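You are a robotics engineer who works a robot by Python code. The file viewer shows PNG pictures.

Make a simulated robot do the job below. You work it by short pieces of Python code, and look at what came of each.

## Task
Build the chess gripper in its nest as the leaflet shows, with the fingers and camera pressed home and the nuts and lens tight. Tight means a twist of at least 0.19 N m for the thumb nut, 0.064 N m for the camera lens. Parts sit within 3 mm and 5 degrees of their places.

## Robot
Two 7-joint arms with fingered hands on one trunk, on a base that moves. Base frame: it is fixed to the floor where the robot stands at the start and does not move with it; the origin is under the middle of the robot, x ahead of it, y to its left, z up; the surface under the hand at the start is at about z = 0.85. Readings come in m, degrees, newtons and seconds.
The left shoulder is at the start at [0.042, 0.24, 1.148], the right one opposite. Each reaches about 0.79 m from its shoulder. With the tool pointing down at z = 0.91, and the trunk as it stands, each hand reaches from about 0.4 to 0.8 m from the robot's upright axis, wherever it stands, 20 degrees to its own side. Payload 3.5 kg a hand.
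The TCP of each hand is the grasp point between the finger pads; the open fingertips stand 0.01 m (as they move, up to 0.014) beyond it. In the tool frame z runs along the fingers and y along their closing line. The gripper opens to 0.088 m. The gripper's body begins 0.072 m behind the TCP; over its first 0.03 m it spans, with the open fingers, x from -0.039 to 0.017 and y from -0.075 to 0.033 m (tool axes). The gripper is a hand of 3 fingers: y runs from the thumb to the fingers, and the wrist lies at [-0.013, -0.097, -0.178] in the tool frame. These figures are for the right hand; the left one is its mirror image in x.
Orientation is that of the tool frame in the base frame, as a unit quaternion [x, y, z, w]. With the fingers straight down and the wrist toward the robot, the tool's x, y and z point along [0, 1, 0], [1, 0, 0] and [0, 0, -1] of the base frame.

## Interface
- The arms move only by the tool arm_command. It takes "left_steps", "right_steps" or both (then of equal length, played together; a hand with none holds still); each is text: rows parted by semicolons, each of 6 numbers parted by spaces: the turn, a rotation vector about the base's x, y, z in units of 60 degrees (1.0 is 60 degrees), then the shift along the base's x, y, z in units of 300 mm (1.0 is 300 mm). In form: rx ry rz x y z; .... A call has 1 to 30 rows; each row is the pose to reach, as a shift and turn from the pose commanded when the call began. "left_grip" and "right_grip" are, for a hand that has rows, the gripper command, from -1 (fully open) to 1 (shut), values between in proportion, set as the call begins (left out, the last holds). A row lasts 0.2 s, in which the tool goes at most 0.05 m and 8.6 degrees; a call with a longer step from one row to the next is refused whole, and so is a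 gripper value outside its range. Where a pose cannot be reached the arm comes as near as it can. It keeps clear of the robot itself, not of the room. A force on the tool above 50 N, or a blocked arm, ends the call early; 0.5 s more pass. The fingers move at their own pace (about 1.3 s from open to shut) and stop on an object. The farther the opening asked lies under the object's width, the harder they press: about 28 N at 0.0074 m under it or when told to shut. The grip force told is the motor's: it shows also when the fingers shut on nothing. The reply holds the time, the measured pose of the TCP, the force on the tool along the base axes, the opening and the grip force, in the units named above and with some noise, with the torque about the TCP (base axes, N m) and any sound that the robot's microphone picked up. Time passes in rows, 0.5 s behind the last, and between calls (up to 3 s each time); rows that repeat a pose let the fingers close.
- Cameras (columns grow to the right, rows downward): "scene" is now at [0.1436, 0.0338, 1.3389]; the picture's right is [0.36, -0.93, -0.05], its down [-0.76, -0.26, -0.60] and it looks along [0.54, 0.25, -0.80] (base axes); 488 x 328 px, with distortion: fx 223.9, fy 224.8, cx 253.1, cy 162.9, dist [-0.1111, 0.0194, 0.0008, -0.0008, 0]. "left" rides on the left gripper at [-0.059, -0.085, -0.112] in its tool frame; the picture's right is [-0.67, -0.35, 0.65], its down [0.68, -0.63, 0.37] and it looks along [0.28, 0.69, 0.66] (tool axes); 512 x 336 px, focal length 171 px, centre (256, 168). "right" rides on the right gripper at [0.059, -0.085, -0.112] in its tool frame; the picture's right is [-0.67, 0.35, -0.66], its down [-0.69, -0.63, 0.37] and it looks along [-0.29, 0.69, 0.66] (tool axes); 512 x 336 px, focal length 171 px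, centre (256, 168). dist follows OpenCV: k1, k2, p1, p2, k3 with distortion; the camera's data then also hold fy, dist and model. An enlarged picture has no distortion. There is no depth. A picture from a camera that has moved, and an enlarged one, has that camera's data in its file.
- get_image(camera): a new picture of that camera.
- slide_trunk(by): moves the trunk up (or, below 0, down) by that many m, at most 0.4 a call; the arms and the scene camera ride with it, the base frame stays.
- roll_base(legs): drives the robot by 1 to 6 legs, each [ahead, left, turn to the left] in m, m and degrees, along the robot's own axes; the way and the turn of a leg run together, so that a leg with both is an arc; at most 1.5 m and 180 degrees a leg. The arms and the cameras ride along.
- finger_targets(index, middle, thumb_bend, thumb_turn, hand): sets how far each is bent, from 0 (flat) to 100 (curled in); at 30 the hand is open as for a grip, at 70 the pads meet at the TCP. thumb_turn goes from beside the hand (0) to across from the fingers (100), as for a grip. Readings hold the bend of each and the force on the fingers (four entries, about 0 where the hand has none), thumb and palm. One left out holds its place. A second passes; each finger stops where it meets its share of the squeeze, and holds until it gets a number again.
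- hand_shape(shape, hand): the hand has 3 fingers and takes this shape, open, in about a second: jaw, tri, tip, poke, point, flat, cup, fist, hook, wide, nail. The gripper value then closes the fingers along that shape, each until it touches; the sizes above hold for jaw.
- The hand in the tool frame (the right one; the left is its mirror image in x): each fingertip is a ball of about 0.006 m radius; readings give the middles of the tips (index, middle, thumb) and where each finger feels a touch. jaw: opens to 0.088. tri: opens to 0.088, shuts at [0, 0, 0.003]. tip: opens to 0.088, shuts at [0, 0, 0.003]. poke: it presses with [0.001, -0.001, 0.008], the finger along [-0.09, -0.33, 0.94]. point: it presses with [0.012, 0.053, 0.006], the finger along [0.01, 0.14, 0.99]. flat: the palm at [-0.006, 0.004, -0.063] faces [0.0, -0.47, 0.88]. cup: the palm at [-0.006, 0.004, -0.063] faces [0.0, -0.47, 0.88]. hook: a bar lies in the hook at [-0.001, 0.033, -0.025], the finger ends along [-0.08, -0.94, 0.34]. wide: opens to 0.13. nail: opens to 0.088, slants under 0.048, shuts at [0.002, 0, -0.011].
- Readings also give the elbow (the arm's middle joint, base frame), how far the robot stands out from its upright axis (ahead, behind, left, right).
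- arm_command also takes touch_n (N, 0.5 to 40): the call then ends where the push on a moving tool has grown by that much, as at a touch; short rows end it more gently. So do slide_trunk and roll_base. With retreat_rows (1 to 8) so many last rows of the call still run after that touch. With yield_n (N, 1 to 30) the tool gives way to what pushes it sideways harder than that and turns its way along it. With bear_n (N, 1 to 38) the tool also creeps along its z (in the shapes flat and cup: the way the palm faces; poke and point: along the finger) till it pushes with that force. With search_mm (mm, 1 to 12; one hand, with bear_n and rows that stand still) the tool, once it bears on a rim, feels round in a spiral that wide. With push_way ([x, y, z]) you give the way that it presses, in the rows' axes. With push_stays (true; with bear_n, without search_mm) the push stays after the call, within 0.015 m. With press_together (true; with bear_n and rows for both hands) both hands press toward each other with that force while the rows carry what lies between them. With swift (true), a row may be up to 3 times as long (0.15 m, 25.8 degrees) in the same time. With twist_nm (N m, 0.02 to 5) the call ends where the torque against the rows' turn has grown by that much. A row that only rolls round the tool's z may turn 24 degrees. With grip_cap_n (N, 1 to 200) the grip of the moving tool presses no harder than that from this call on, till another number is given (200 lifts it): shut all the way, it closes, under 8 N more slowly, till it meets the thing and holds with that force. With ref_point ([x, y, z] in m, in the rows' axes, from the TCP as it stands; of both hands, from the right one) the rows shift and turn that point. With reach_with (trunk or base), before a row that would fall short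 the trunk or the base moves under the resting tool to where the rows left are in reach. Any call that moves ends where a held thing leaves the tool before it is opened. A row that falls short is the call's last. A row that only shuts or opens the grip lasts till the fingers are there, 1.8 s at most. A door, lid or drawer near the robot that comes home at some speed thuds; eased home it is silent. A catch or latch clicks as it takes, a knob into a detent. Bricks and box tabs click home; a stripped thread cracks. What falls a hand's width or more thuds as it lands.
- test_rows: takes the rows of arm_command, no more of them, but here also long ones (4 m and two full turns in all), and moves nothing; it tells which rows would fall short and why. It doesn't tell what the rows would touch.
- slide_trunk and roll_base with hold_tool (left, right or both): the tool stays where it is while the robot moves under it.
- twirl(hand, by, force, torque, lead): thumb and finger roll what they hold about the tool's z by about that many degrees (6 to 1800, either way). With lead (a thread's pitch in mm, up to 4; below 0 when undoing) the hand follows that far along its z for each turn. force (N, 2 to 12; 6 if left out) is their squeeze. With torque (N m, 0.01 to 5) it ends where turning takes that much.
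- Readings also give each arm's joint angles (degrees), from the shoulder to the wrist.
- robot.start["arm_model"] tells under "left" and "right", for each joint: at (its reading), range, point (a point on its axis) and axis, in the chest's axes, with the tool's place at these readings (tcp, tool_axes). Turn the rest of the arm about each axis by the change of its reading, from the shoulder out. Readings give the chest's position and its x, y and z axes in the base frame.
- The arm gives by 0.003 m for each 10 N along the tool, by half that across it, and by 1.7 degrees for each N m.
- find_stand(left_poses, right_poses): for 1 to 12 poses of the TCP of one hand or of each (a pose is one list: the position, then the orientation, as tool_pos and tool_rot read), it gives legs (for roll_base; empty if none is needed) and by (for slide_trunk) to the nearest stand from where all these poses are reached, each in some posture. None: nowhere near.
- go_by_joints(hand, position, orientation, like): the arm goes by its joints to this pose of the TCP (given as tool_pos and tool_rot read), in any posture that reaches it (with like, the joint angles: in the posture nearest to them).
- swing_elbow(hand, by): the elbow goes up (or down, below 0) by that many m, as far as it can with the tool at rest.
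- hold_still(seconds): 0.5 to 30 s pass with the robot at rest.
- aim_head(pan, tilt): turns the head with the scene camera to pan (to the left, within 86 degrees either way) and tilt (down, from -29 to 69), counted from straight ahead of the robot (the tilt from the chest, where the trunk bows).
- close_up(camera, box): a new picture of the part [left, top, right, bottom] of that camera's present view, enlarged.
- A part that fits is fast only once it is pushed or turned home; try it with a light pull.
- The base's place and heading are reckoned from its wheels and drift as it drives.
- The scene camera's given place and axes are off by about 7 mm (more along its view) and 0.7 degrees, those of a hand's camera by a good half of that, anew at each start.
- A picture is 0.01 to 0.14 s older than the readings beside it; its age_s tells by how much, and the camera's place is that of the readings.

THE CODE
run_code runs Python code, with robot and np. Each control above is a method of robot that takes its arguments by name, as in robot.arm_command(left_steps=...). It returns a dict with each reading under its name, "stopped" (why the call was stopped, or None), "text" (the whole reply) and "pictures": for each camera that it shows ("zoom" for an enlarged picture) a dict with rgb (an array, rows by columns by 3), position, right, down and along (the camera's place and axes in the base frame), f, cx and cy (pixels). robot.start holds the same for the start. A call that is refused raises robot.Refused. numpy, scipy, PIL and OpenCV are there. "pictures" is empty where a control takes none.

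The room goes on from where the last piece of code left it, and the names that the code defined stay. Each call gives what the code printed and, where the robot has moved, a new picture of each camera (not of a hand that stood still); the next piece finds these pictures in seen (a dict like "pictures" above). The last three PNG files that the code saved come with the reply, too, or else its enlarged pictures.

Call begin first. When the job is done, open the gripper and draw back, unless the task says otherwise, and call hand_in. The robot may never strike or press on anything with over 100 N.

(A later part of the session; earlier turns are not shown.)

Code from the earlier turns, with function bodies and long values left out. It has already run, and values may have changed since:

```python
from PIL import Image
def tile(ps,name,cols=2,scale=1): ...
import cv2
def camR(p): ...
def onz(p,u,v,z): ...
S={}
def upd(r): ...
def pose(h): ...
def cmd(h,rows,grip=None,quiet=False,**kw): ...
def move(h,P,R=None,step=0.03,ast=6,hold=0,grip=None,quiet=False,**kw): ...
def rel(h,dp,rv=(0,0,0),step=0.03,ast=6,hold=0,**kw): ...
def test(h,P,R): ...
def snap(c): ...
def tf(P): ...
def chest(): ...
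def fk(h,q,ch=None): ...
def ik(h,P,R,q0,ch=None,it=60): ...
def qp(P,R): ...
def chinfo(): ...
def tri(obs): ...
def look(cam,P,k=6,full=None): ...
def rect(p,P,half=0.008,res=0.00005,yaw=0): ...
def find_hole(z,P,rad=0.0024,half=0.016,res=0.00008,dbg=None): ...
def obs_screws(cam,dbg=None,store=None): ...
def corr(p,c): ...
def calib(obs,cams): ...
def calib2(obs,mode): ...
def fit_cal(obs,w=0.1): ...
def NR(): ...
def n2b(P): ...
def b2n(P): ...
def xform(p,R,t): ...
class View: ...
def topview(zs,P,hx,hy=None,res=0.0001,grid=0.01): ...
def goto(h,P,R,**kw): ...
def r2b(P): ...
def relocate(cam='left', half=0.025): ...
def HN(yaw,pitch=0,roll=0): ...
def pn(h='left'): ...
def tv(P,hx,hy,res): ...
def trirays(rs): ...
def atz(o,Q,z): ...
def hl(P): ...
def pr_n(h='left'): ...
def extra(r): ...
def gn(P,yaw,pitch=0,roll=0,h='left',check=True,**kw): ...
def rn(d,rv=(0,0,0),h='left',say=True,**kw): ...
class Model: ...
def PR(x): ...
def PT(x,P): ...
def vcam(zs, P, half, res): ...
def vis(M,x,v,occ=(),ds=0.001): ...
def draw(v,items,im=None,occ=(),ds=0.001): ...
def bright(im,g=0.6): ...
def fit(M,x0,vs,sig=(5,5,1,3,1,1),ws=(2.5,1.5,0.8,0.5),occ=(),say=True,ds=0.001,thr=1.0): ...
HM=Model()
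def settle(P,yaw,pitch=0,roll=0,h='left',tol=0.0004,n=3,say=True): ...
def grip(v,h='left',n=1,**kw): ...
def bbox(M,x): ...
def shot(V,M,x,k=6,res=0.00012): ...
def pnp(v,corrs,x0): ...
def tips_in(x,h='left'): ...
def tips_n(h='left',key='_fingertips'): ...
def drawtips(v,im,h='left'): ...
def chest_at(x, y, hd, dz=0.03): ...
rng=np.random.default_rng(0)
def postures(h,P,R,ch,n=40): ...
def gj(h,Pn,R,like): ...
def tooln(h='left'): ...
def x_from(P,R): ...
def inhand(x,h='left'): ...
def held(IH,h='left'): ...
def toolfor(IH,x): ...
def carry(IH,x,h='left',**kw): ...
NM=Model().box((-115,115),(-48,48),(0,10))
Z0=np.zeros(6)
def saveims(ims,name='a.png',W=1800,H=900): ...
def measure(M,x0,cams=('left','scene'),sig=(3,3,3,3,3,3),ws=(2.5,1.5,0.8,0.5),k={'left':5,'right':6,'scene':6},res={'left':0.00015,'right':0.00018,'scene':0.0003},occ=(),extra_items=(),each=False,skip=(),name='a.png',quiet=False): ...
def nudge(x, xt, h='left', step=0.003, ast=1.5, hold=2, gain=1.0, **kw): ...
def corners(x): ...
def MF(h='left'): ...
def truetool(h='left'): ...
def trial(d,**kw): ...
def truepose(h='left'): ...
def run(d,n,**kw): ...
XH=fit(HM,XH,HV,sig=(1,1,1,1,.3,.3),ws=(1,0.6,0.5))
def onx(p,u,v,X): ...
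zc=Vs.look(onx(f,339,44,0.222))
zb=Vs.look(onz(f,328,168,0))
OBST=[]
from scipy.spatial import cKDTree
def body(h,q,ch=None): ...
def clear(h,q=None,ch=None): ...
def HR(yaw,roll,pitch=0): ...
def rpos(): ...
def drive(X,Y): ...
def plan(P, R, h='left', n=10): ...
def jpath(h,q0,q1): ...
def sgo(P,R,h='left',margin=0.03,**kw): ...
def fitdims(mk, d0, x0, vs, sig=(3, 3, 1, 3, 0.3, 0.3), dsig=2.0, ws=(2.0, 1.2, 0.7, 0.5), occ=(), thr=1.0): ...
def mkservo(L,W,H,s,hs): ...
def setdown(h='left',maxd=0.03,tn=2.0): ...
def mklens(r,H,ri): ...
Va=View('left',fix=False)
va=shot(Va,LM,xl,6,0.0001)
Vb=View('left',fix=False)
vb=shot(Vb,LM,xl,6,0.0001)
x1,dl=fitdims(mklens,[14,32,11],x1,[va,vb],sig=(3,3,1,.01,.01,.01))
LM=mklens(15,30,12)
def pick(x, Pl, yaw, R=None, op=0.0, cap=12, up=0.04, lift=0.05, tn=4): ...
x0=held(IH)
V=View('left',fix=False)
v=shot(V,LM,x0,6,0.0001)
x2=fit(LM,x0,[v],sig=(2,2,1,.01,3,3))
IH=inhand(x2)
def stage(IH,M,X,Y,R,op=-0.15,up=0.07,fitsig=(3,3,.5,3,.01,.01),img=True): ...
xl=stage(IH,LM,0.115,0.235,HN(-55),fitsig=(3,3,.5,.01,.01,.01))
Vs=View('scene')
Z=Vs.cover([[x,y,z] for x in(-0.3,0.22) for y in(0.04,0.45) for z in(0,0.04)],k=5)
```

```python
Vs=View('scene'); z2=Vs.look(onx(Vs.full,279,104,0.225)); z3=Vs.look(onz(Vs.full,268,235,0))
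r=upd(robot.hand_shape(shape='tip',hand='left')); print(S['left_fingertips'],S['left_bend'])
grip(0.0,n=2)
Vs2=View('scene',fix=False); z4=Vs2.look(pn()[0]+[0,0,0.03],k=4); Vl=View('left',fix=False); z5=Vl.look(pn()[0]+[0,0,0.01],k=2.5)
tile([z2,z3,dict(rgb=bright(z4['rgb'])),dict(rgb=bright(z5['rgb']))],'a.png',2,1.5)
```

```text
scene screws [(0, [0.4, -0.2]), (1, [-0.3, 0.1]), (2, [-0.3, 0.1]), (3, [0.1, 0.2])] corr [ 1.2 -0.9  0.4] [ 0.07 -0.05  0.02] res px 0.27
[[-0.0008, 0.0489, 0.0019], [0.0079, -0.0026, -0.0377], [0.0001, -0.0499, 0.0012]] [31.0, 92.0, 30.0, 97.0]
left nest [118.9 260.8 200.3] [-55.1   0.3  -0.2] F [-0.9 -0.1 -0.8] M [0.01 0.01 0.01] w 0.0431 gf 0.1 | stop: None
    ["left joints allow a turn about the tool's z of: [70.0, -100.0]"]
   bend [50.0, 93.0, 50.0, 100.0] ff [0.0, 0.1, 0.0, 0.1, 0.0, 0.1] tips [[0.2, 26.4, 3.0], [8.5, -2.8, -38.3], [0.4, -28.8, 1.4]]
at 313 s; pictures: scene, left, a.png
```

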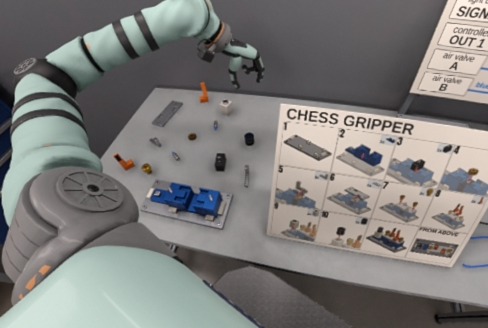

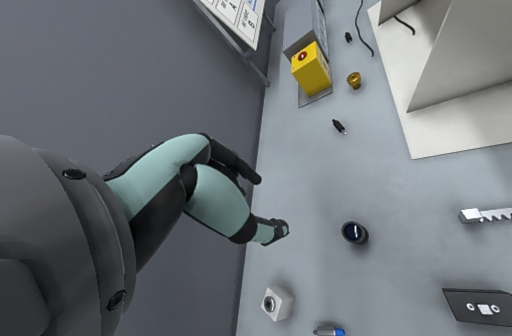

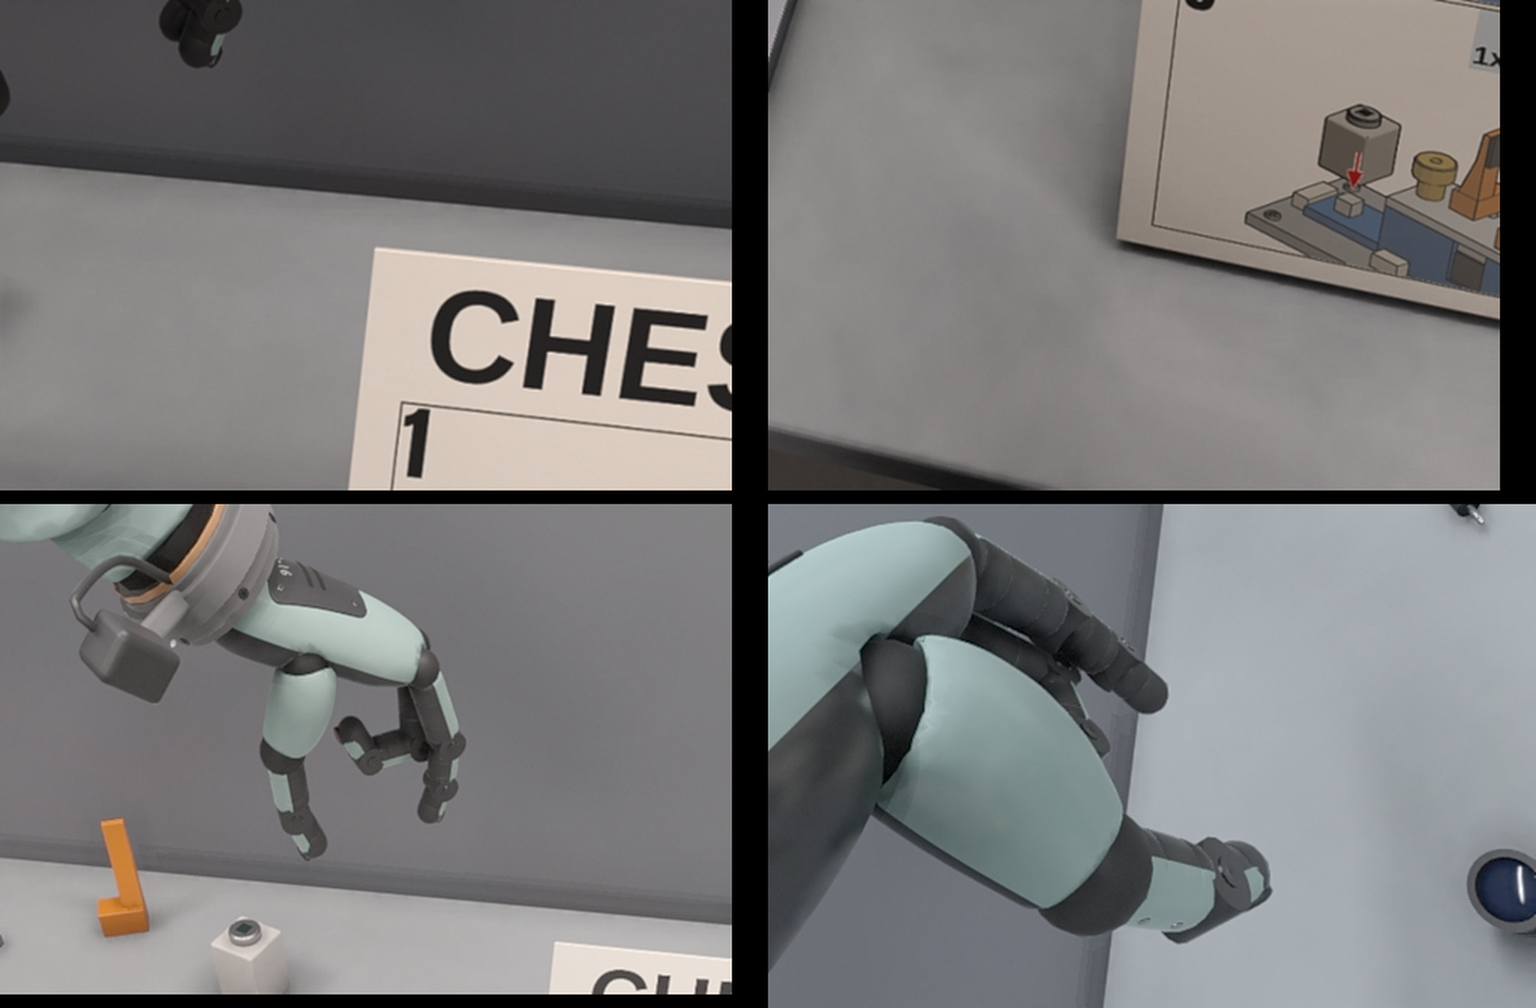

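```python
TL,e=tri([(zc,230,174),(z2,376/1.5,248/1.5)]); BL,e2=tri([(zb,226,165),(z3,349/1.5,238/1.5)]); print(TL,e,BL,e2)
OB_=[o for o in OBST if not(o[1]<0.2 and o[0]<0.65)]
for X_ in np.arange(TL[0],0.65,0.01):
    for t in np.linspace(0,1,31): OB_.append([X_,BL[1]+(TL[1]+0.005-BL[1])*t,TL[2]*t])
for X_ in (0.307,0.55):
    for t in np.linspace(0,1,20): OB_.append([X_,0.15-0.07*t,0.21*t])
OT=cKDTree(np.array(OB_))
for yaw,roll in [(-50,-40),(-55,-30),(-65,-25),(-70,-20),(-80,-10),(-100,0)]:
    q,ok=ik('left',n2b([0.411,0.204,0.026]),HR(yaw,roll),[60,45,-55,80,110,-55,10]); q2,ok2=ik('left',n2b([0.39,0.215,0.07]),HR(yaw,roll),q)
    print(yaw,roll,ok,q.round(0),clear('left',q),b2n(fk('left',q)[2][3]).round(2),'|',min(clear('left',q2).values()))
```

```text
[0.2213116  0.11267698 0.26534775] [0.0001, 0.0001] [ 0.2215304  -0.0391884   0.00624682] [0.0003, 0.0003]
-50 -40 True [ 57.  41. -55.  77. 111. -47.  22.] {'upper': 0.139, 'fore': 0.058, 'wrist': 0.06, 'hand': 0.021, 'cam': 0.046} [0.02 0.09 0.2 ] | 0.041
-55 -30 True [ 61.  41. -59.  78. 104. -49.  24.] {'upper': 0.137, 'fore': 0.043, 'wrist': 0.067, 'hand': 0.016, 'cam': 0.04} [0.02 0.09 0.21] | 0.035
-65 -25 True [ 63.  39. -58.  74. 110. -57.  12.] {'upper': 0.122, 'fore': 0.039, 'wrist': 0.07, 'hand': 0.012, 'cam': 0.042} [0.04 0.1  0.22] | 0.029
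-70 -20 True [ 64.  38. -59.  74. 108. -59.   9.] {'upper': 0.117, 'fore': 0.033, 'wrist': 0.066, 'hand': 0.011, 'cam': 0.039} [0.05 0.1  0.22] | 0.027
-80 -10 True [ 66.  38. -60.  76. 105. -61.   2.] {'upper': 0.111, 'fore': 0.022, 'wrist': 0.061, 'hand': 0.015, 'cam': 0.029} [0.05 0.1  0.23] | 0.024
-100 0 True [ 66.  35. -57.  73. 109. -68. -20.] {'upper': 0.1, 'fore': 0.017, 'wrist': 0.056, 'hand': 0.029, 'cam': 0.031} [0.06 0.1  0.22] | 0.02
at 313 s; pictures: none, as the robot has not moved
```

```python
def mknut(r,H,h1,rs,ri): return Model().cylinder(0,0,h1,H,r,rings=(1,)).cylinder(0,0,0,h1,rs,rings=(0,)).circle(0,0,H,ri)
UM=mknut(12,30,14,7,3.2); xn=np.array([0.411,0.204,0,0,0,0]); RN=HR(-55,-30)
sgo([0.18,0.29,0.11],RN,step=0.025,grip=0.05)
sgo([0.28,0.27,0.09],RN,step=0.02,touch_n=6)
Va=View('left',fix=False); va=shot(Va,UM,xn,6,0.0001)
sgo([0.34,0.25,0.075],RN,step=0.02,touch_n=6)
Vs=View('scene',fix=False); z4=Vs.look(TL,k=2)
saveims([bright(z4['rgb']),draw(va,[(UM,xn,(255,255,0))],bright(va['rgb']))])
```

```text
left nest [179.8 290.1 110.7] [-55.   -0.  -29.9] F [0.1 0.4 0.2] M [-0.   -0.03  0.02] w 0.0423 gf 0.1 | stop: None
   q [49.7, 65.0, -35.4, 75.0, 135.0, -78.1, 5.3] {'upper': 0.198, 'fore': 0.104, 'wrist': 0.111, 'hand': 0.121, 'cam': 0.148}
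left nest [281.  269.3  89.3] [-54.8  -0.  -29.8] F [-0.6  0.4 -0.6] M [-0.01 -0.03  0.03] w 0.0423 gf 0.0 | stop: None
   q [54.4, 55.3, -41.4, 79.0, 121.1, -68.7, 14.8] {'upper': 0.177, 'fore': 0.119, 'wrist': 0.133, 'hand': 0.113, 'cam': 0.085}
left nest [341.6 249.8  76.8] [-55.1  -0.2 -29.9] F [-0.  -0.6  0. ] M [ 0.01 -0.03 -0.02] w 0.0423 gf 0.2 | stop: None
   q [57.3, 48.7, -45.2, 79.3, 113.4, -64.5, 20.1] {'upper': 0.167, 'fore': 0.078, 'wrist': 0.111, 'hand': 0.082, 'cam': 0.074}
at 322 s; pictures: scene, left, a.png
```

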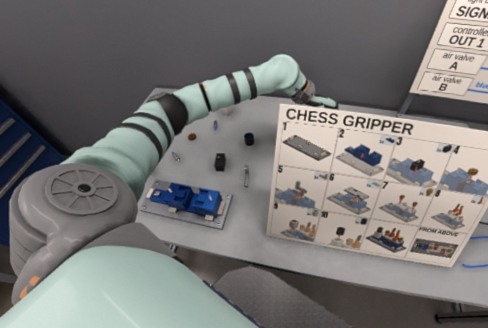

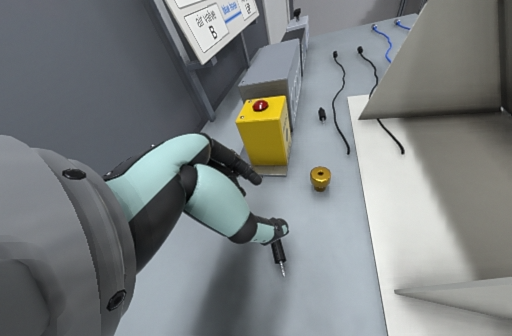

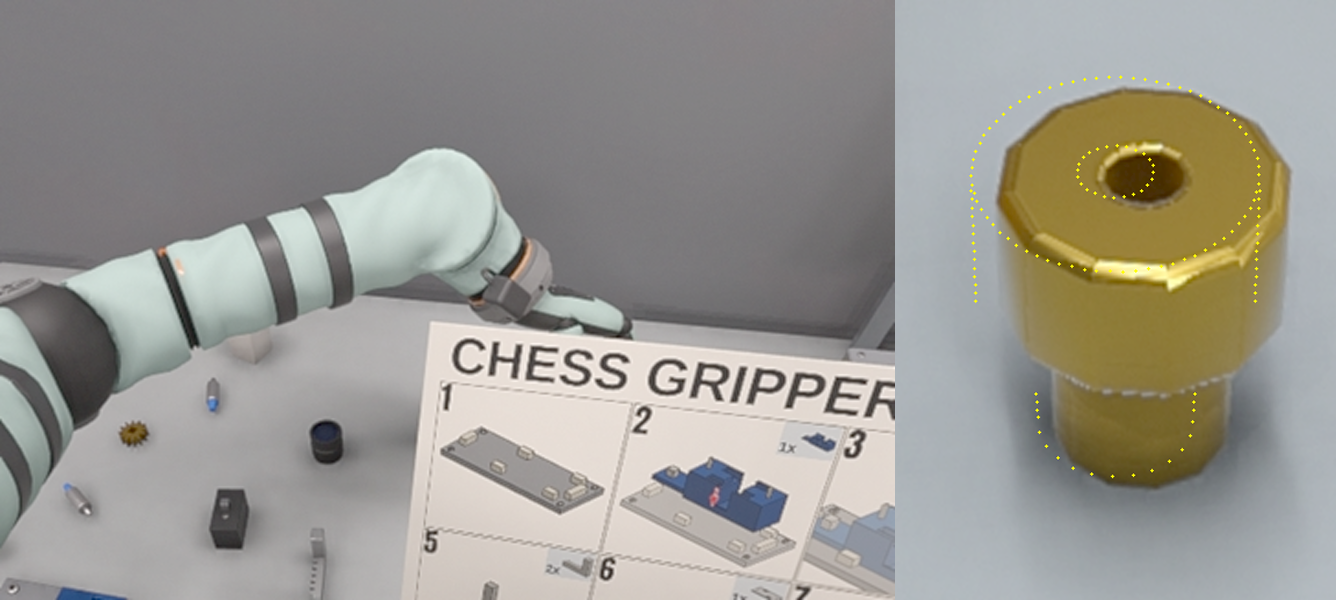

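```python
sgo([0.392,0.217,0.068],RN,step=0.012,touch_n=5,margin=0.025)
upd(robot.hold_still(seconds=0.5))
Vb=View('left',fix=False); vb=shot(Vb,UM,xn,6,0.0001)
x1=fit(UM,xn+[0,-0.002,0,0,0,0],[va,vb],sig=(4,4,1,.01,.01,.01),ws=(4,2.5,1.5,0.8))
x1,dn=fitdims(mknut,[12,30,14,7.5,3.2],x1,[va,vb],sig=(3,3,1,.01,.01,.01)); UM=mknut(*dn)
xn=fit(UM,x1,[vb],sig=(2,2,.5,.01,.01,.01))
saveims([draw(v,[(UM,x1,(255,255,0))],bright(v['rgb'],0.8)) for v in(va,vb)])
```

```text
left nest [389.8 217.1  66.8] [-55.    0.3 -30. ] F [ 0.5 -0.2  0.1] M [-0.02 -0.02  0.02] w 0.0423 gf 0.0 | stop: None
   q [58.7, 44.0, -48.8, 82.6, 104.7, -59.7, 27.9] {'upper': 0.15, 'fore': 0.043, 'wrist': 0.083, 'hand': 0.033, 'cam': 0.051}
fit [411.41 201.38  -1.61] [ 0. -0.  0.] n [143, 124] mad 0.278 sd [0.31 0.1  0.38 0.01 0.01 0.01]
fitdims [411.69 201.23  -1.76] [0. 0. 0.] dims [11.71 29.89 14.    7.67  3.45] sd [0.1  0.53 2.   0.3  0.21] mad 0.136
fit [411.63 201.15  -1.78] [0. 0. 0.] n [129] mad 0.148 sd [0.31 0.16 0.47 0.01 0.01 0.01]
at 326 s; pictures: scene, left, a.png
```

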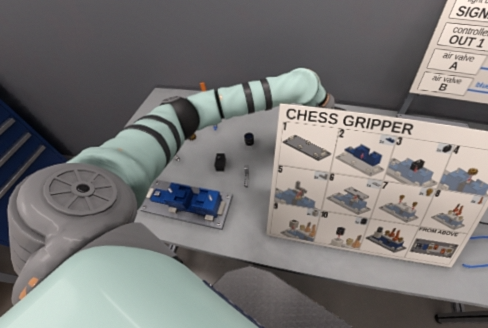

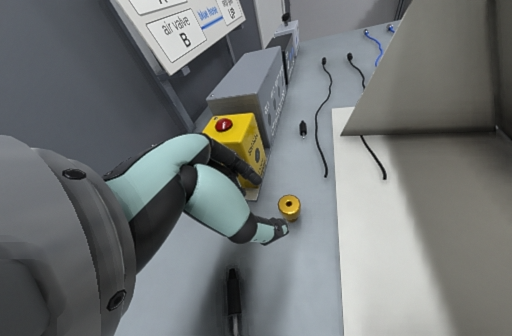

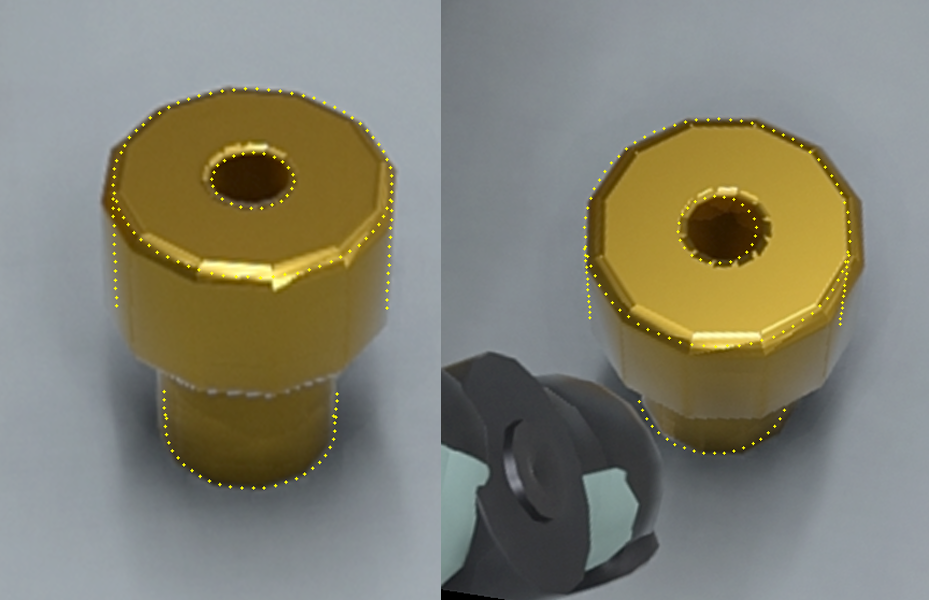

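```python
UM=mknut(12,30,14,7.8,3.5); xn=np.array([0.4117,0.2007,-0.0018,0,0,0])
def tipmid(h='left'):
    t=np.array(S[h+'_fingertips']); return (t[0]+t[2])/2
def pinch_err(x,Pl,h='left'):
    p,R=tooln(h); return PT(np.asarray(x,float),np.asarray(Pl,float))-(p+R.apply([0,-0.001,0.0025]))
G=PT(xn,np.array([0,0,0.022]))-(NR().inv()*RN).apply([0,-0.001,0.0025])
sgo(G+[0,0,0.025],RN,step=0.008,touch_n=4,margin=0.025,grip=0.08)
sgo(G,RN,step=0.005,touch_n=3,margin=0.025)
for i in range(3):
    upd(robot.hold_still(seconds=0.5))
    Vb=View('left',fix=False); vb=shot(Vb,UM,xn,6,0.0001); x1=fit(UM,xn,[vb],sig=(2,2,.7,.01,.01,.01))
    e=pinch_err(x1,[0,0,0.022]); print('err',(e*1e3).round(1),'tool',(tooln()[1].inv().apply(e)*1e3).round(1))
    if np.linalg.norm(e[:2])<0.0012 and abs(e[2])<0.002: break
    rn(e,hold=2,say=False)
saveims([drawtips(vb,draw(vb,[(UM,x1,(255,255,0))],bright(vb['rgb'],0.8)))])
```

```text
left nest [411.5 202.9  46.4] [-55.1  -0.3 -30. ] F [0.1 0.8 0.4] M [-0.01  0.    0.  ] w 0.041 gf 0.1 | stop: None
   q [58.4, 40.5, -50.9, 81.9, 100.2, -57.5, 29.9] {'upper': 0.136, 'fore': 0.034, 'wrist': 0.072, 'hand': 0.011, 'cam': 0.045}
left nest [411.2 202.3  22.8] [-55.1   0.1 -30. ] F [ 0.5 -1.1  1.1] M [-0.01 -0.01  0.01] w 0.041 gf 0.1 | stop: None
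   q [56.2, 38.8, -50.8, 79.6, 99.0, -55.3, 26.3] {'upper': 0.133, 'fore': 0.041, 'wrist': 0.064, 'hand': 0.015, 'cam': 0.038}
fit [411.57 202.44  -1.79] [-0. -0.  0.] n [125] mad 0.169 sd [0.41 0.25 0.6  0.01 0.01 0.01]
err [ 0.5  1.8 -0.5] tool [ 1.3  1.4 -0.1]
fit [412.79 201.65  -1.73] [ 0. -0.  0.] n [123] mad 0.152 sd [0.4  0.24 0.59 0.01 0.01 0.01]
err [ 0.5 -0.5 -0.5] tool [-0.4  0.1  0.8]
at 331 s; pictures: scene, left, a.png
```

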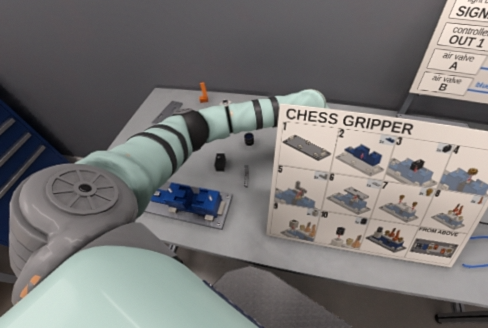

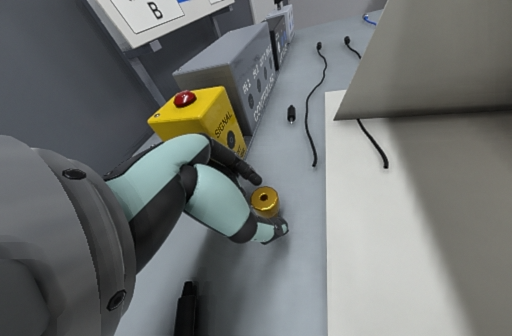

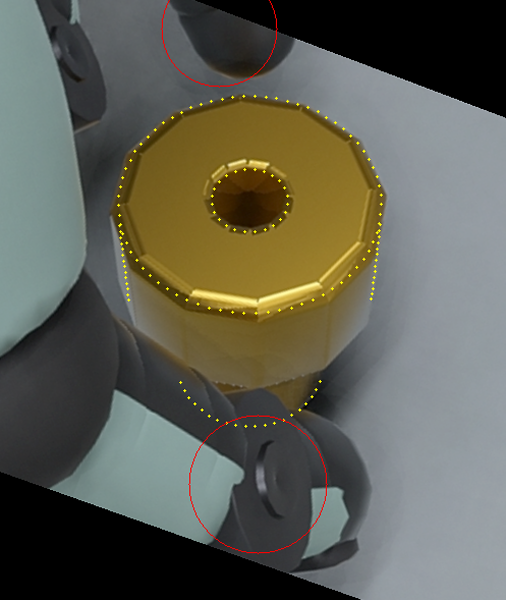

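```python
xn=x1
grip(1,n=4,grip_cap_n=9); print(S.get('left_touch'))
Vb=View('left',fix=False); vb=shot(Vb,UM,xn,6,0.0001); x1=fit(UM,xn,[vb],sig=(2,2,.5,.01,2,2)); IH=inhand(x1)
rn([0,0,0.02],step=0.005,hold=3); print(MF(),S.get('left_touch'))
x0=held(IH); V=View('left',fix=False); v=shot(V,UM,x0,6,0.0001); x2=fit(UM,x0,[v],sig=(2,2,1,.01,4,4)); print(x0)
saveims([drawtips(vb,draw(vb,[(UM,x1,(255,255,0))],bright(vb['rgb'],0.8))),draw(v,[(UM,x2,(255,255,0))],bright(v['rgb'],0.8))])
```

```text
left nest [412.4 203.8  22.7] [-55.1   0.1 -30. ] F [0.3 1.3 0. ] M [0.01 0.05 0.  ] w 0.0181 gf 9.2 | stop: None
    ["left joints allow a turn about the tool's z of: [60.0, -130.0]"]
   bend [64.0, 99.0, 59.0, 100.0] ff [7.3, 0.0, 0.0, 0.0, 7.4, 0.0] tips [[-0.8, 13.1, 2.7], [6.5, -3.1, -46.9], [0.2, -17.2, 1.3]]
[[-0.0004, 0.0091, 0.0028], None, [0.001, -0.0144, 0.0026]]
fit [412.47 202.51  -1.75] [ 0.   -0.92  0.63] n [117] mad 0.132 sd [0.73 0.59 0.46 0.01 1.19 1.29]
left nest [412.5 203.3  42.6] [-55.1   0.1 -30. ] F [-0.   0.2 -0.5] M [0.01 0.01 0.01] w 0.018 gf 9.3 | stop: None
    ["left joints allow a turn about the tool's z of: [60.0, -130.0]"]
[ 0.3 -0.4 -0.9] [[0.001, 0.0093, 0.0027], None, [0.0011, -0.0148, 0.0015]]
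fit [411.53 203.4   17.86] [ 0.   -3.97  1.19] n [117] mad 0.193 sd [0.98 0.66 0.8  0.01 1.26 1.53]
[ 0.4125987   0.2020246   0.0181499   0.0000007  -0.91817995  0.63250209]
at 334 s; pictures: scene, left, a.png
```

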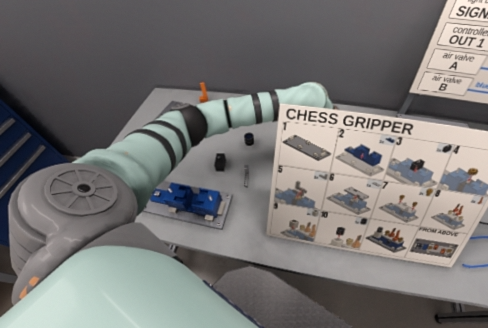

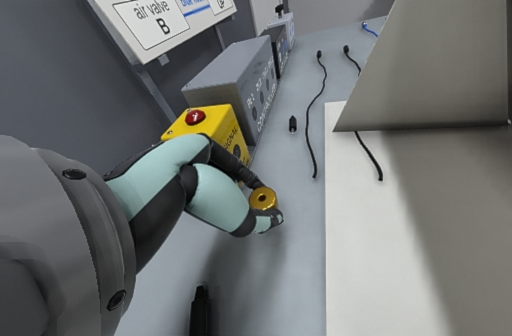

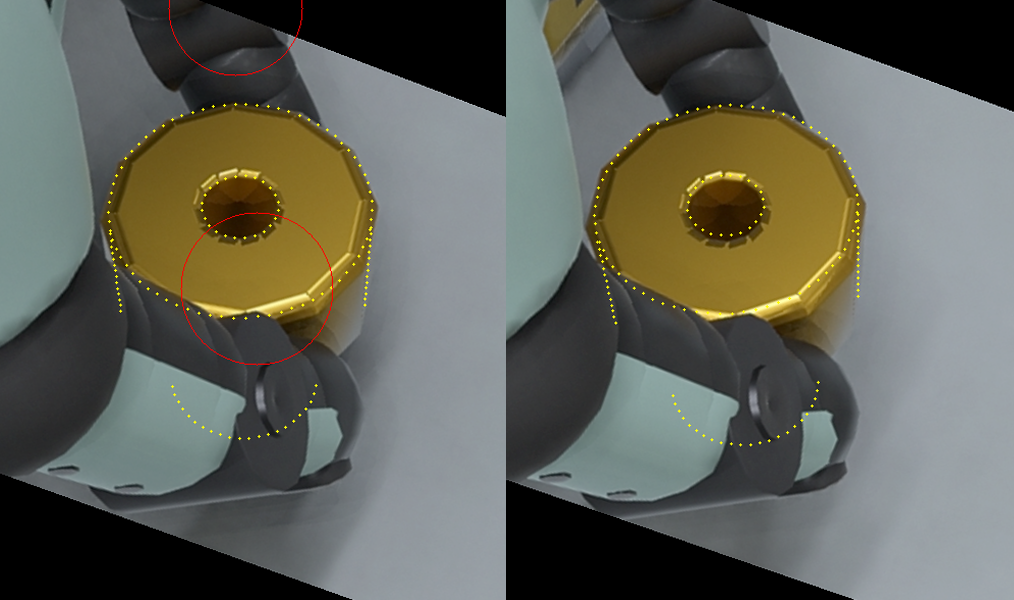

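```python
IH=(IH[0],(NR().inv()*RN).inv())
sgo([0.39,0.218,0.06],RN,step=0.012,margin=0.025)
sgo([0.28,0.27,0.085],RN,step=0.02)
sgo([0.12,0.27,0.09],RN,step=0.02)
xn2=stage(IH,UM,-0.005,0.195,RN,op=0.1,fitsig=(3,3,.5,.01,.01,.01))
```

```text
left nest [391.1 219.   59.8] [-54.6   0.1 -30.1] F [ 0.6 -0.4 -1.2] M [ 0.02 -0.02  0.01] w 0.018 gf 8.9 | stop: None
   q [58.1, 43.4, -48.8, 81.9, 104.0, -59.2, 27.7] {'upper': 0.149, 'fore': 0.045, 'wrist': 0.086, 'hand': 0.03, 'cam': 0.055}
left nest [280.5 270.3  84.5] [-55.    0.1 -30.2] F [-0.  -0.1 -1. ] M [0.02 0.03 0.  ] w 0.018 gf 8.4 | stop: None
   q [54.4, 55.2, -41.7, 78.1, 122.3, -68.5, 13.1] {'upper': 0.176, 'fore': 0.121, 'wrist': 0.131, 'hand': 0.11, 'cam': 0.089}
left nest [120.3 269.7  90.5] [-54.9  -0.3 -30. ] F [-0.9 -1.2  0.1] M [0.03 0.03 0.01] w 0.0163 gf 9.3 | stop: None
   q [39.5, 70.9, -30.5, 78.2, 139.8, -78.4, -0.9] {'upper': 0.196, 'fore': 0.123, 'wrist': 0.131, 'hand': 0.116, 'cam': 0.185}
left nest [ -5.8 196.3  90.3] [-55.   -0.  -29.9] F [-0.2  0.3  0.5] M [-0.   -0.01 -0.03] w 0.0162 gf 9.2 | stop: None
   q [3.7, 83.0, -4.4, 87.4, 152.3, -81.3, -13.0] {'upper': 0.223, 'fore': 0.182, 'wrist': 0.14, 'hand': 0.114, 'cam': 0.196}
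left nest [ -4.9 194.3  35.1] [-55.    0.2 -30. ] F [-0.4  0.4 -0.9] M [-0.04  0.01 -0.03] w 0.0162 gf 9.2 | stop: None
   q [5.7, 76.1, -8.5, 83.8, 146.5, -79.9, -16.9] {'upper': 0.186, 'fore': 0.127, 'wrist': 0.085, 'hand': 0.059, 'cam': 0.141}
stop True [-0.0056  0.1955 -0.0007 -0.0977  0.1197 -0.047 ]
left nest [ -5.7 196.7  23.7] [-55.1   0.1 -29.9] F [ 0.1 -0.3  0.3] M [-0.01 -0.01  0.02] w 0.0388 gf 0.1 | stop: None
    ["left joints allow a turn about the tool's z of: [40.0, -150.0]"]
   bend [51.0, 93.0, 52.0, 100.0] ff [0.0, 0.1, 0.0, 0.0, 0.0, 0.0] tips [[0.2, 25.2, 3.9], [7.0, -3.4, -40.1], [0.2, -26.5, 1.7]]
left nest [ -4.9 195.9  92.5] [-55.1  -0.1 -29.8] F [ 0.3 -0.1  0.2] M [-0.02  0.01  0.  ] w 0.0391 gf 0.1 | stop: None
    ["left joints allow a turn about the tool's z of: [30.0, -140.0]"]
fit [ -5.47 194.67   0.  ] [-0.1  0.   0. ] n [50] mad 0.175 sd [0.32 0.26 0.5  0.01 0.01 0.01]
at 349 s; pictures: scene, left, b.png
```

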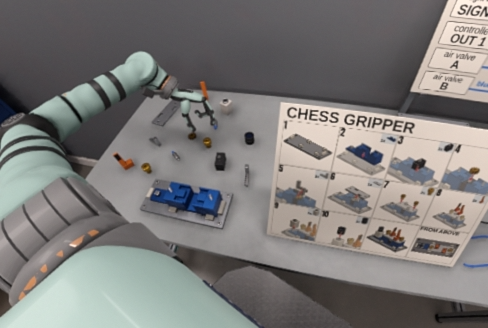

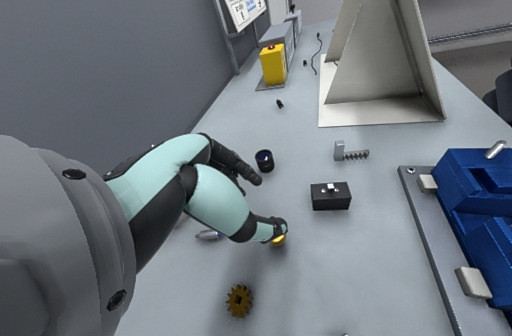

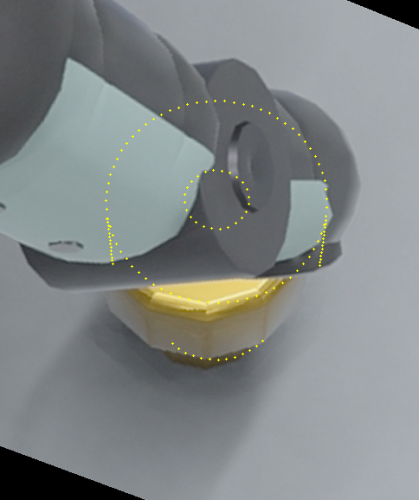

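```python
sgo([0.03,0.2,0.2],HN(-35))
drive(0.25,-0.44); drive(0.02,-0.45); pr_n()
upd(robot.aim_head(pan=20,tilt=52))
sgo([-0.06,0.06,0.18],HN(-20),hold=2)
relocate(half=0.02)
upd(robot.hand_shape(shape='fist',hand='right')); pr_n('right'); print(S['right_joint angles'])
PO=[0.19,-0.105,0.06]; RO=HN(15,35)
for m,q,el in postures('right',n2b(PO),RO,chest(),40)[:12]: print(round(m),q.round(0),b2n(el).round(2),min(clear('right',q).values()))
print(test('right',n2b([0.22,-0.16,0.2]),RO))
```

```text
left nest [ 27.7 202.6 199.6] [-35.2   0.   -0.3] F [-0.8  0.7  0. ] M [-0.01 -0.03  0.  ] w 0.0391 gf 0.1 | stop: None
   q [-27.8, 96.7, 38.7, 118.8, 108.9, -63.6, 31.5] {'upper': 0.266, 'fore': 0.227, 'wrist': 0.197, 'hand': 0.176, 'cam': 0.181}
robot [ 0.247 -0.445] [-0.0612, -0.2227, -0.2] stop: None
robot [ 0.017 -0.45 ] [-0.1505, -0.0113, 0.3] stop: None
left nest [-214.5   77.2  200.4] [-35.    0.3  -0.5] F [-0.9 -1.1 -0.4] M [ 0.01 -0.03  0.01] w 0.0391 gf 0.0 | stop: None
left nest [-59.3  61.8 183.2] [-20.3  -0.2  -0.3] F [ 0.1 -0.  -1. ] M [0. 0. 0.] w 0.0391 gf 0.2 | stop: None
   q [-34.0, 137.6, 36.7, 125.9, 84.3, -47.7, 93.3] {'upper': 0.266, 'fore': 0.304, 'wrist': 0.254, 'hand': 0.214, 'cam': 0.277}
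nest moved [-2.7 -1.1  0. ] -0.02 n 4 scale 0.9995 {'p': array([0.2594454, 0.1726163, 0.85     ]), 'a': np.float64(-68.41860391180009)}
right nest [ 433.1 -158.8  399.1] [-21.6   0.1  -0.1] F [-0.9  0.4 -1.6] M [ 0.02  0.01 -0.04] w 0.0 gf 0.2 | stop: None
[103.6, 93.9, -53.4, 118.2, -119.8, 110.5, -163.9]
9 [ -5.   4. -25. 135.  31. -61.   3.] [ 0.26 -0.53  0.02] -0.039
9 [ -0.  14. -30. 135.  25. -59.  16.] [ 0.31 -0.53  0.02] -0.036
9 [ -0.  14. -30. 135.  25. -59.  17.] [ 0.32 -0.53  0.02] -0.036
8 [  8.  27. -38. 136.  16. -57.  38.] [ 0.39 -0.5   0.04] -0.016
8 [ 103.   34. -136.  136.  124.  102.  -74.] [ 0.42 -0.21  0.37] 0.077
7 [  73.   52. -105.  137.   -4.  -81.  128.] [ 0.51 -0.31  0.27] 0.077
3 [ 103.   34. -136.  136.    7. -102.  169.] [ 0.42 -0.22  0.37] 0.077
right hand would fall short: row 3, 4, 5, 6 (row 3: joint 4 at its end (1 is at the shoulder); short by 0.03 m and 5.0 degrees; the last pose is in reach with the trunk moved by 0.15 m; with reach_with the robot looks for a place from which the rows are in reach)
right fingertips at the last pose, as now bent (base frame): [[0.164, -0.105, 1.085], [0.171, -0.115, 1.084], [0.185, -0.073, 1.073]]
at 360 s; pictures: scene, right, left, 1546_zoom.png, 1547_zoom.png, 1548_zoom.png
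```

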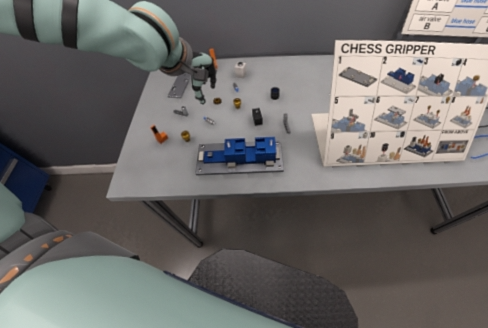

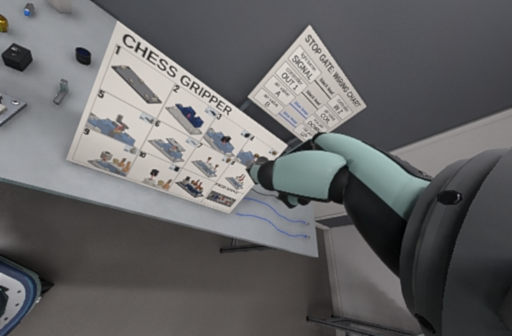

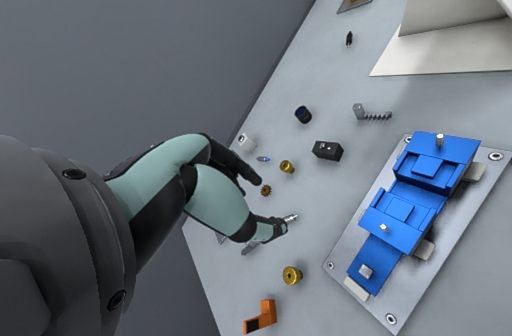

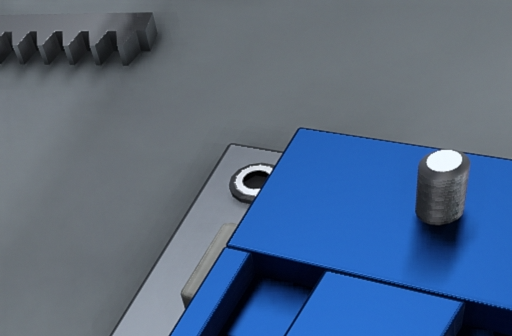

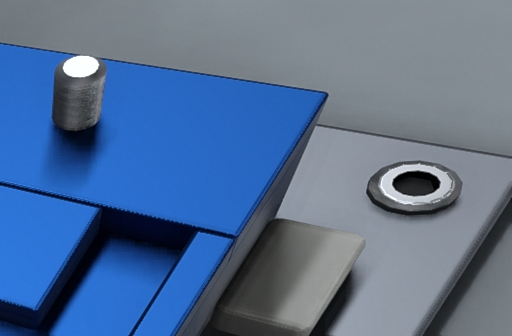

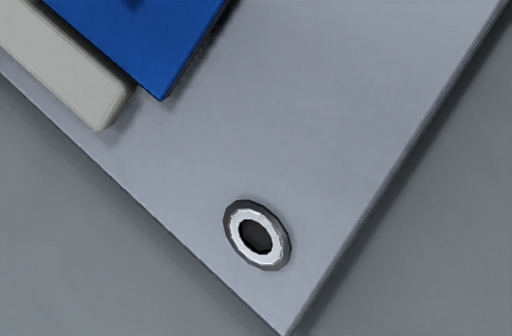

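```python
fr=snap('right'); pR,RR=pose('right'); camT=RR.inv().apply(fr['position']-pR); camRT=RR.inv().as_matrix()@camR(fr)
from matplotlib.path import Path as MPath
```

```text
Traceback (most recent call last):
  File "code76", line 3, in <module>
    from matplotlib.path import Path as MPath
ModuleNotFoundError: No module named 'matplotlib'
at 360 s; pictures: none, as the robot has not moved
```

```python
fr=snap('right'); pR,RR=pose('right'); camT=RR.inv().apply(fr['position']-pR); camRT=RR.inv().as_matrix()@camR(fr)
blk=np.array([(238,160),(262,135),(330,120),(400,140),(512,135),(512,336),(385,336),(375,245),(320,220),(255,205)],np.float32)
TG=np.array([[x,y,z] for x in(-0.04,0.09) for y in(-0.02,0.02) for z in(0.04,0.10)]+[[-0.09,0,0.03],[-0.09,0,0.09]])
leftpts=np.array([[0.09,-0.085,0.17],[0.017,-0.097,0.24],[0.03,-0.05,0.17],[0.14,-0.085,0.19],[0.07,-0.097,0.26]])
ch=chest(); sh=b2n(fk('right',S['right_joint angles'])[2][1]); print(sh)
plat=b2n(r2b([0.19,0,0.95])); print(plat)
cands=[]
for it in range(40000):
    az=rng.uniform(30,95); el=rng.uniform(5,22); D=rng.uniform(0.2,0.32)
    C_=np.array([0.03,0,0.06])+D*np.array([np.sin(np.radians(az))*np.cos(np.radians(el)),-np.cos(np.radians(az))*np.cos(np.radians(el)),np.sin(np.radians(el))])
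    yaw,pit,rol=rng.uniform(-10,130),rng.uniform(0,100),rng.uniform(-60,60)
    R=NR().inv()*HR(yaw,rol,pit); P=C_-R.apply(camT); W=P+R.apply([-0.013,-0.097,-0.178])
    if P[2]<0.035 or np.linalg.norm(W-sh)<0.36 or W[2]<0.10: continue
    q_=(TG-C_)@(R.as_matrix()@camRT)
    if q_[:,2].min()<0.05: continue
    uv=q_[:,:2]/q_[:,2:]*171.4+[256,168]
    if uv[:,0].min()<30 or uv[:,0].max()>480 or uv[:,1].min()<20 or uv[:,1].max()>316: continue
    if max(cv2.pointPolygonTest(blk,(float(a),float(b)),True) for a,b in uv)>-8: continue
    hp=np.array([P+R.apply(a) for a in([0,0.02,-0.03],[0,-0.03,-0.03],[0,0.02,-0.07],[0,-0.05,-0.11])]); 
    if OT.query(hp)[0].min()<0.055 or OT.query(W)[0]<0.095 or OT.query(C_)[0]<0.06 or hp[:,2].min()<0.055: continue
    if np.linalg.norm(np.r_[hp,[W],[C_]][:,None]-leftpts,axis=2).min()<0.115: continue
    if (np.linalg.norm(hp[:,:2]-[0.07,0],axis=1)).min()<0.11: continue
    cands.append((az,el,D,yaw,pit,rol,P,W,C_))
print(len(cands))
cands.sort(key=lambda c_:-(c_[0]/100-c_[2]*4-c_[1]/100))
k=0
for c_ in cands[:60]:
    ps_=[o for o in postures('right',n2b(c_[6]),HR(c_[3],c_[5],c_[4]),ch,8) if o[0]>12 and min(clear('right',o[1]).values())>0.02 and b2n(o[2])[0]>0.3]
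    if ps_:
        print(np.round(c_[:6],2),c_[6].round(3),c_[7].round(2),c_[8].round(2),ps_[0][1].round(0),b2n(ps_[0][2]).round(2)); k+=1
        if k>7: break
```

```text
[ 0.26491656 -0.47231108  0.34014453]
[ 0.08941884 -0.27179199  0.1       ]
21
[65.76 12.78  0.3  23.21 72.57 44.09] [ 0.208 -0.004  0.171] [ 0.39 -0.08  0.11] [ 0.3  -0.12  0.13] [ 35.  28. -28.  87. -43.  57.  78.] [ 0.43 -0.37  0.1 ]
[ 64.9    7.74   0.31  85.17  61.18 -39.45] [ 0.237 -0.008  0.153] [ 0.4  -0.13  0.14] [ 0.31 -0.13  0.1 ] [ 39.  48. -45. 100. -15.  36.  38.] [ 0.5  -0.39  0.16]
[66.49 12.23  0.31 52.29 70.35  7.5 ] [0.222 0.001 0.166] [ 0.4  -0.09  0.13] [ 0.31 -0.12  0.13] [ 62.  53. -75.  92.  21.  52.  26.] [ 0.52 -0.33  0.23]
[57.32 10.6   0.29  7.4  61.28 44.04] [ 0.217 -0.013  0.13 ] [ 0.37 -0.15  0.1 ] [ 0.27 -0.15  0.11] [  47.   52.  -65.  102. -121.  -34. -142.] [ 0.52 -0.38  0.19]
[69.75 20.14  0.31 56.33 66.84  7.83] [0.204 0.016 0.197] [ 0.39 -0.06  0.18] [ 0.3  -0.1   0.17] [ 54.  45. -52.  90. -14.  45.  62.] [ 0.5  -0.33  0.19]
[ 66.11  14.24   0.31  75.78  53.25 -36.76] [0.245 0.011 0.173] [ 0.39 -0.13  0.19] [ 0.31 -0.12  0.14] [ 39.  47. -37. 105. -48.  23.  75.] [ 0.5  -0.39  0.15]
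[58.78  7.21  0.32 44.22 49.89 -0.28] [ 0.245 -0.021  0.093] [ 0.39 -0.16  0.13] [ 0.3  -0.16  0.1 ] [ 35.  50. -43. 106. -52.  18.  97.] [ 0.51 -0.42  0.15]
[ 64.77  13.01   0.32  67.45  65.04 -16.37] [ 0.235 -0.005  0.171] [ 0.4  -0.12  0.16] [ 0.31 -0.13  0.13] [ 43.  50. -46.  99. -12.  35.  50.] [ 0.51 -0.38  0.17]
at 360 s; pictures: none, as the robot has not moved
```

```python
PO=np.array([0.225,-0.06,0.09]); RO=HN(40,45); PO1=np.array([0.25,-0.09,0.19])
q0=np.array(S['right_joint angles'])
opts=[]
for m,q,el in postures('right',n2b(PO),RO,chest(),40):
    q1,ok=ik('right',n2b(PO1),RO,q)
    if ok and m>15 and b2n(el)[0]>0.4: opts.append((np.abs(q1-q0).sum(),q,q1,b2n(el)))
opts.sort(key=lambda o:o[0])
for o in opts[:5]: print(round(o[0]),o[1].round(0),o[2].round(0),o[3].round(2),clear('right',o[1]),jpath('right',q0,o[2]))
```

```text
526 [  86.   62. -115.  120.   93.   43.  -38.] [ 100.   80. -116.  134.   97.   32.  -29.] [ 0.53 -0.33  0.34] {'upper': 0.276, 'fore': 0.089, 'wrist': 0.086, 'hand': 0.081, 'cam': 0.087} {'upper': 0.281, 'fore': 0.189, 'wrist': 0.186, 'hand': 0.158, 'cam': 0.187, 'tcp': 0.141}
526 [  86.   62. -114.  120.   93.   43.  -38.] [  99.   80. -115.  134.   97.   32.  -29.] [ 0.53 -0.33  0.34] {'upper': 0.276, 'fore': 0.089, 'wrist': 0.086, 'hand': 0.081, 'cam': 0.087} {'upper': 0.281, 'fore': 0.189, 'wrist': 0.186, 'hand': 0.158, 'cam': 0.187, 'tcp': 0.141}
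546 [ 46.  62. -65. 120. 123.   8. -65.] [ 59.  80. -67. 134. 132.   9. -59.] [ 0.54 -0.41  0.22] {'upper': 0.158, 'fore': 0.089, 'wrist': 0.086, 'hand': 0.081, 'cam': 0.087} {'upper': 0.257, 'fore': 0.189, 'wrist': 0.186, 'hand': 0.158, 'cam': 0.184, 'tcp': 0.137}
546 [  99.   55. -132.  120.   92.   58.  -37.] [ 117.   72. -137.  133.   92.   47.  -27.] [ 0.5  -0.29  0.38] {'upper': 0.281, 'fore': 0.089, 'wrist': 0.086, 'hand': 0.081, 'cam': 0.087} {'upper': 0.282, 'fore': 0.189, 'wrist': 0.186, 'hand': 0.158, 'cam': 0.187, 'tcp': 0.141}
548 [ 43.  61. -61. 120. 142.   5. -84.] [ 54.  79. -61. 134. 151.   7. -77.] [ 0.54 -0.42  0.2 ] {'upper': 0.146, 'fore': 0.089, 'wrist': 0.086, 'hand': 0.081, 'cam': 0.087} {'upper': 0.243, 'fore': 0.189, 'wrist': 0.186, 'hand': 0.158, 'cam': 0.183, 'tcp': 0.133}
at 360 s; pictures: none, as the robot has not moved
```

```python
gj('right',PO1,RO,opts[0][2])
sgo(PO,RO,h='right',step=0.02,touch_n=6)
upd(robot.hold_still(seconds=1))
Vr=View('right',fix=False); v=shot(Vr,HM,XH,6,0.00025); xr=fit(HM,XH,[v],sig=(3,3,3,.3,.3,.3),ws=(4,2.5,1.5,0.8),occ=[(NM,Z0)]); print(XH,v['position'])
saveims([draw(v,[(HM,xr,(255,255,0))],bright(v['rgb']),occ=[(NM,Z0)])])
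```

```text
right nest [250.4 -89.3 189.8] [39.9 45.1  0.1] F [-0.   0.2 -0.6] M [-0.02 -0.01  0.01] w 0.0805 gf 0.0 | stop: None
[98.3, 80.7, -114.3, 134.1, 96.9, 31.4, -29.0] [ 0.549 -0.407  0.406]
right nest [225.5 -61.6  91. ] [39.9 45.   0. ] F [-0.5 -0.4  0.2] M [-0.01  0.03  0.03] w 0.0805 gf 0.1 | stop: None
   q [84.0, 63.5, -112.5, 120.9, 93.5, 41.6, -38.9] {'upper': 0.277, 'fore': 0.091, 'wrist': 0.088, 'hand': 0.085, 'cam': 0.089}
fit [29.85  0.96 11.74] [-0.14  0.41 -0.01] n [1031] mad 0.155 sd [0.31 0.27 0.08 0.1  0.1  0.04]
[ 0.03042458 -0.00043141  0.01033483  0.02299015  0.12116167 -0.04375519] [ 0.26867514 -0.20999117  0.10495889]
at 369 s; pictures: scene, right, a.png
```

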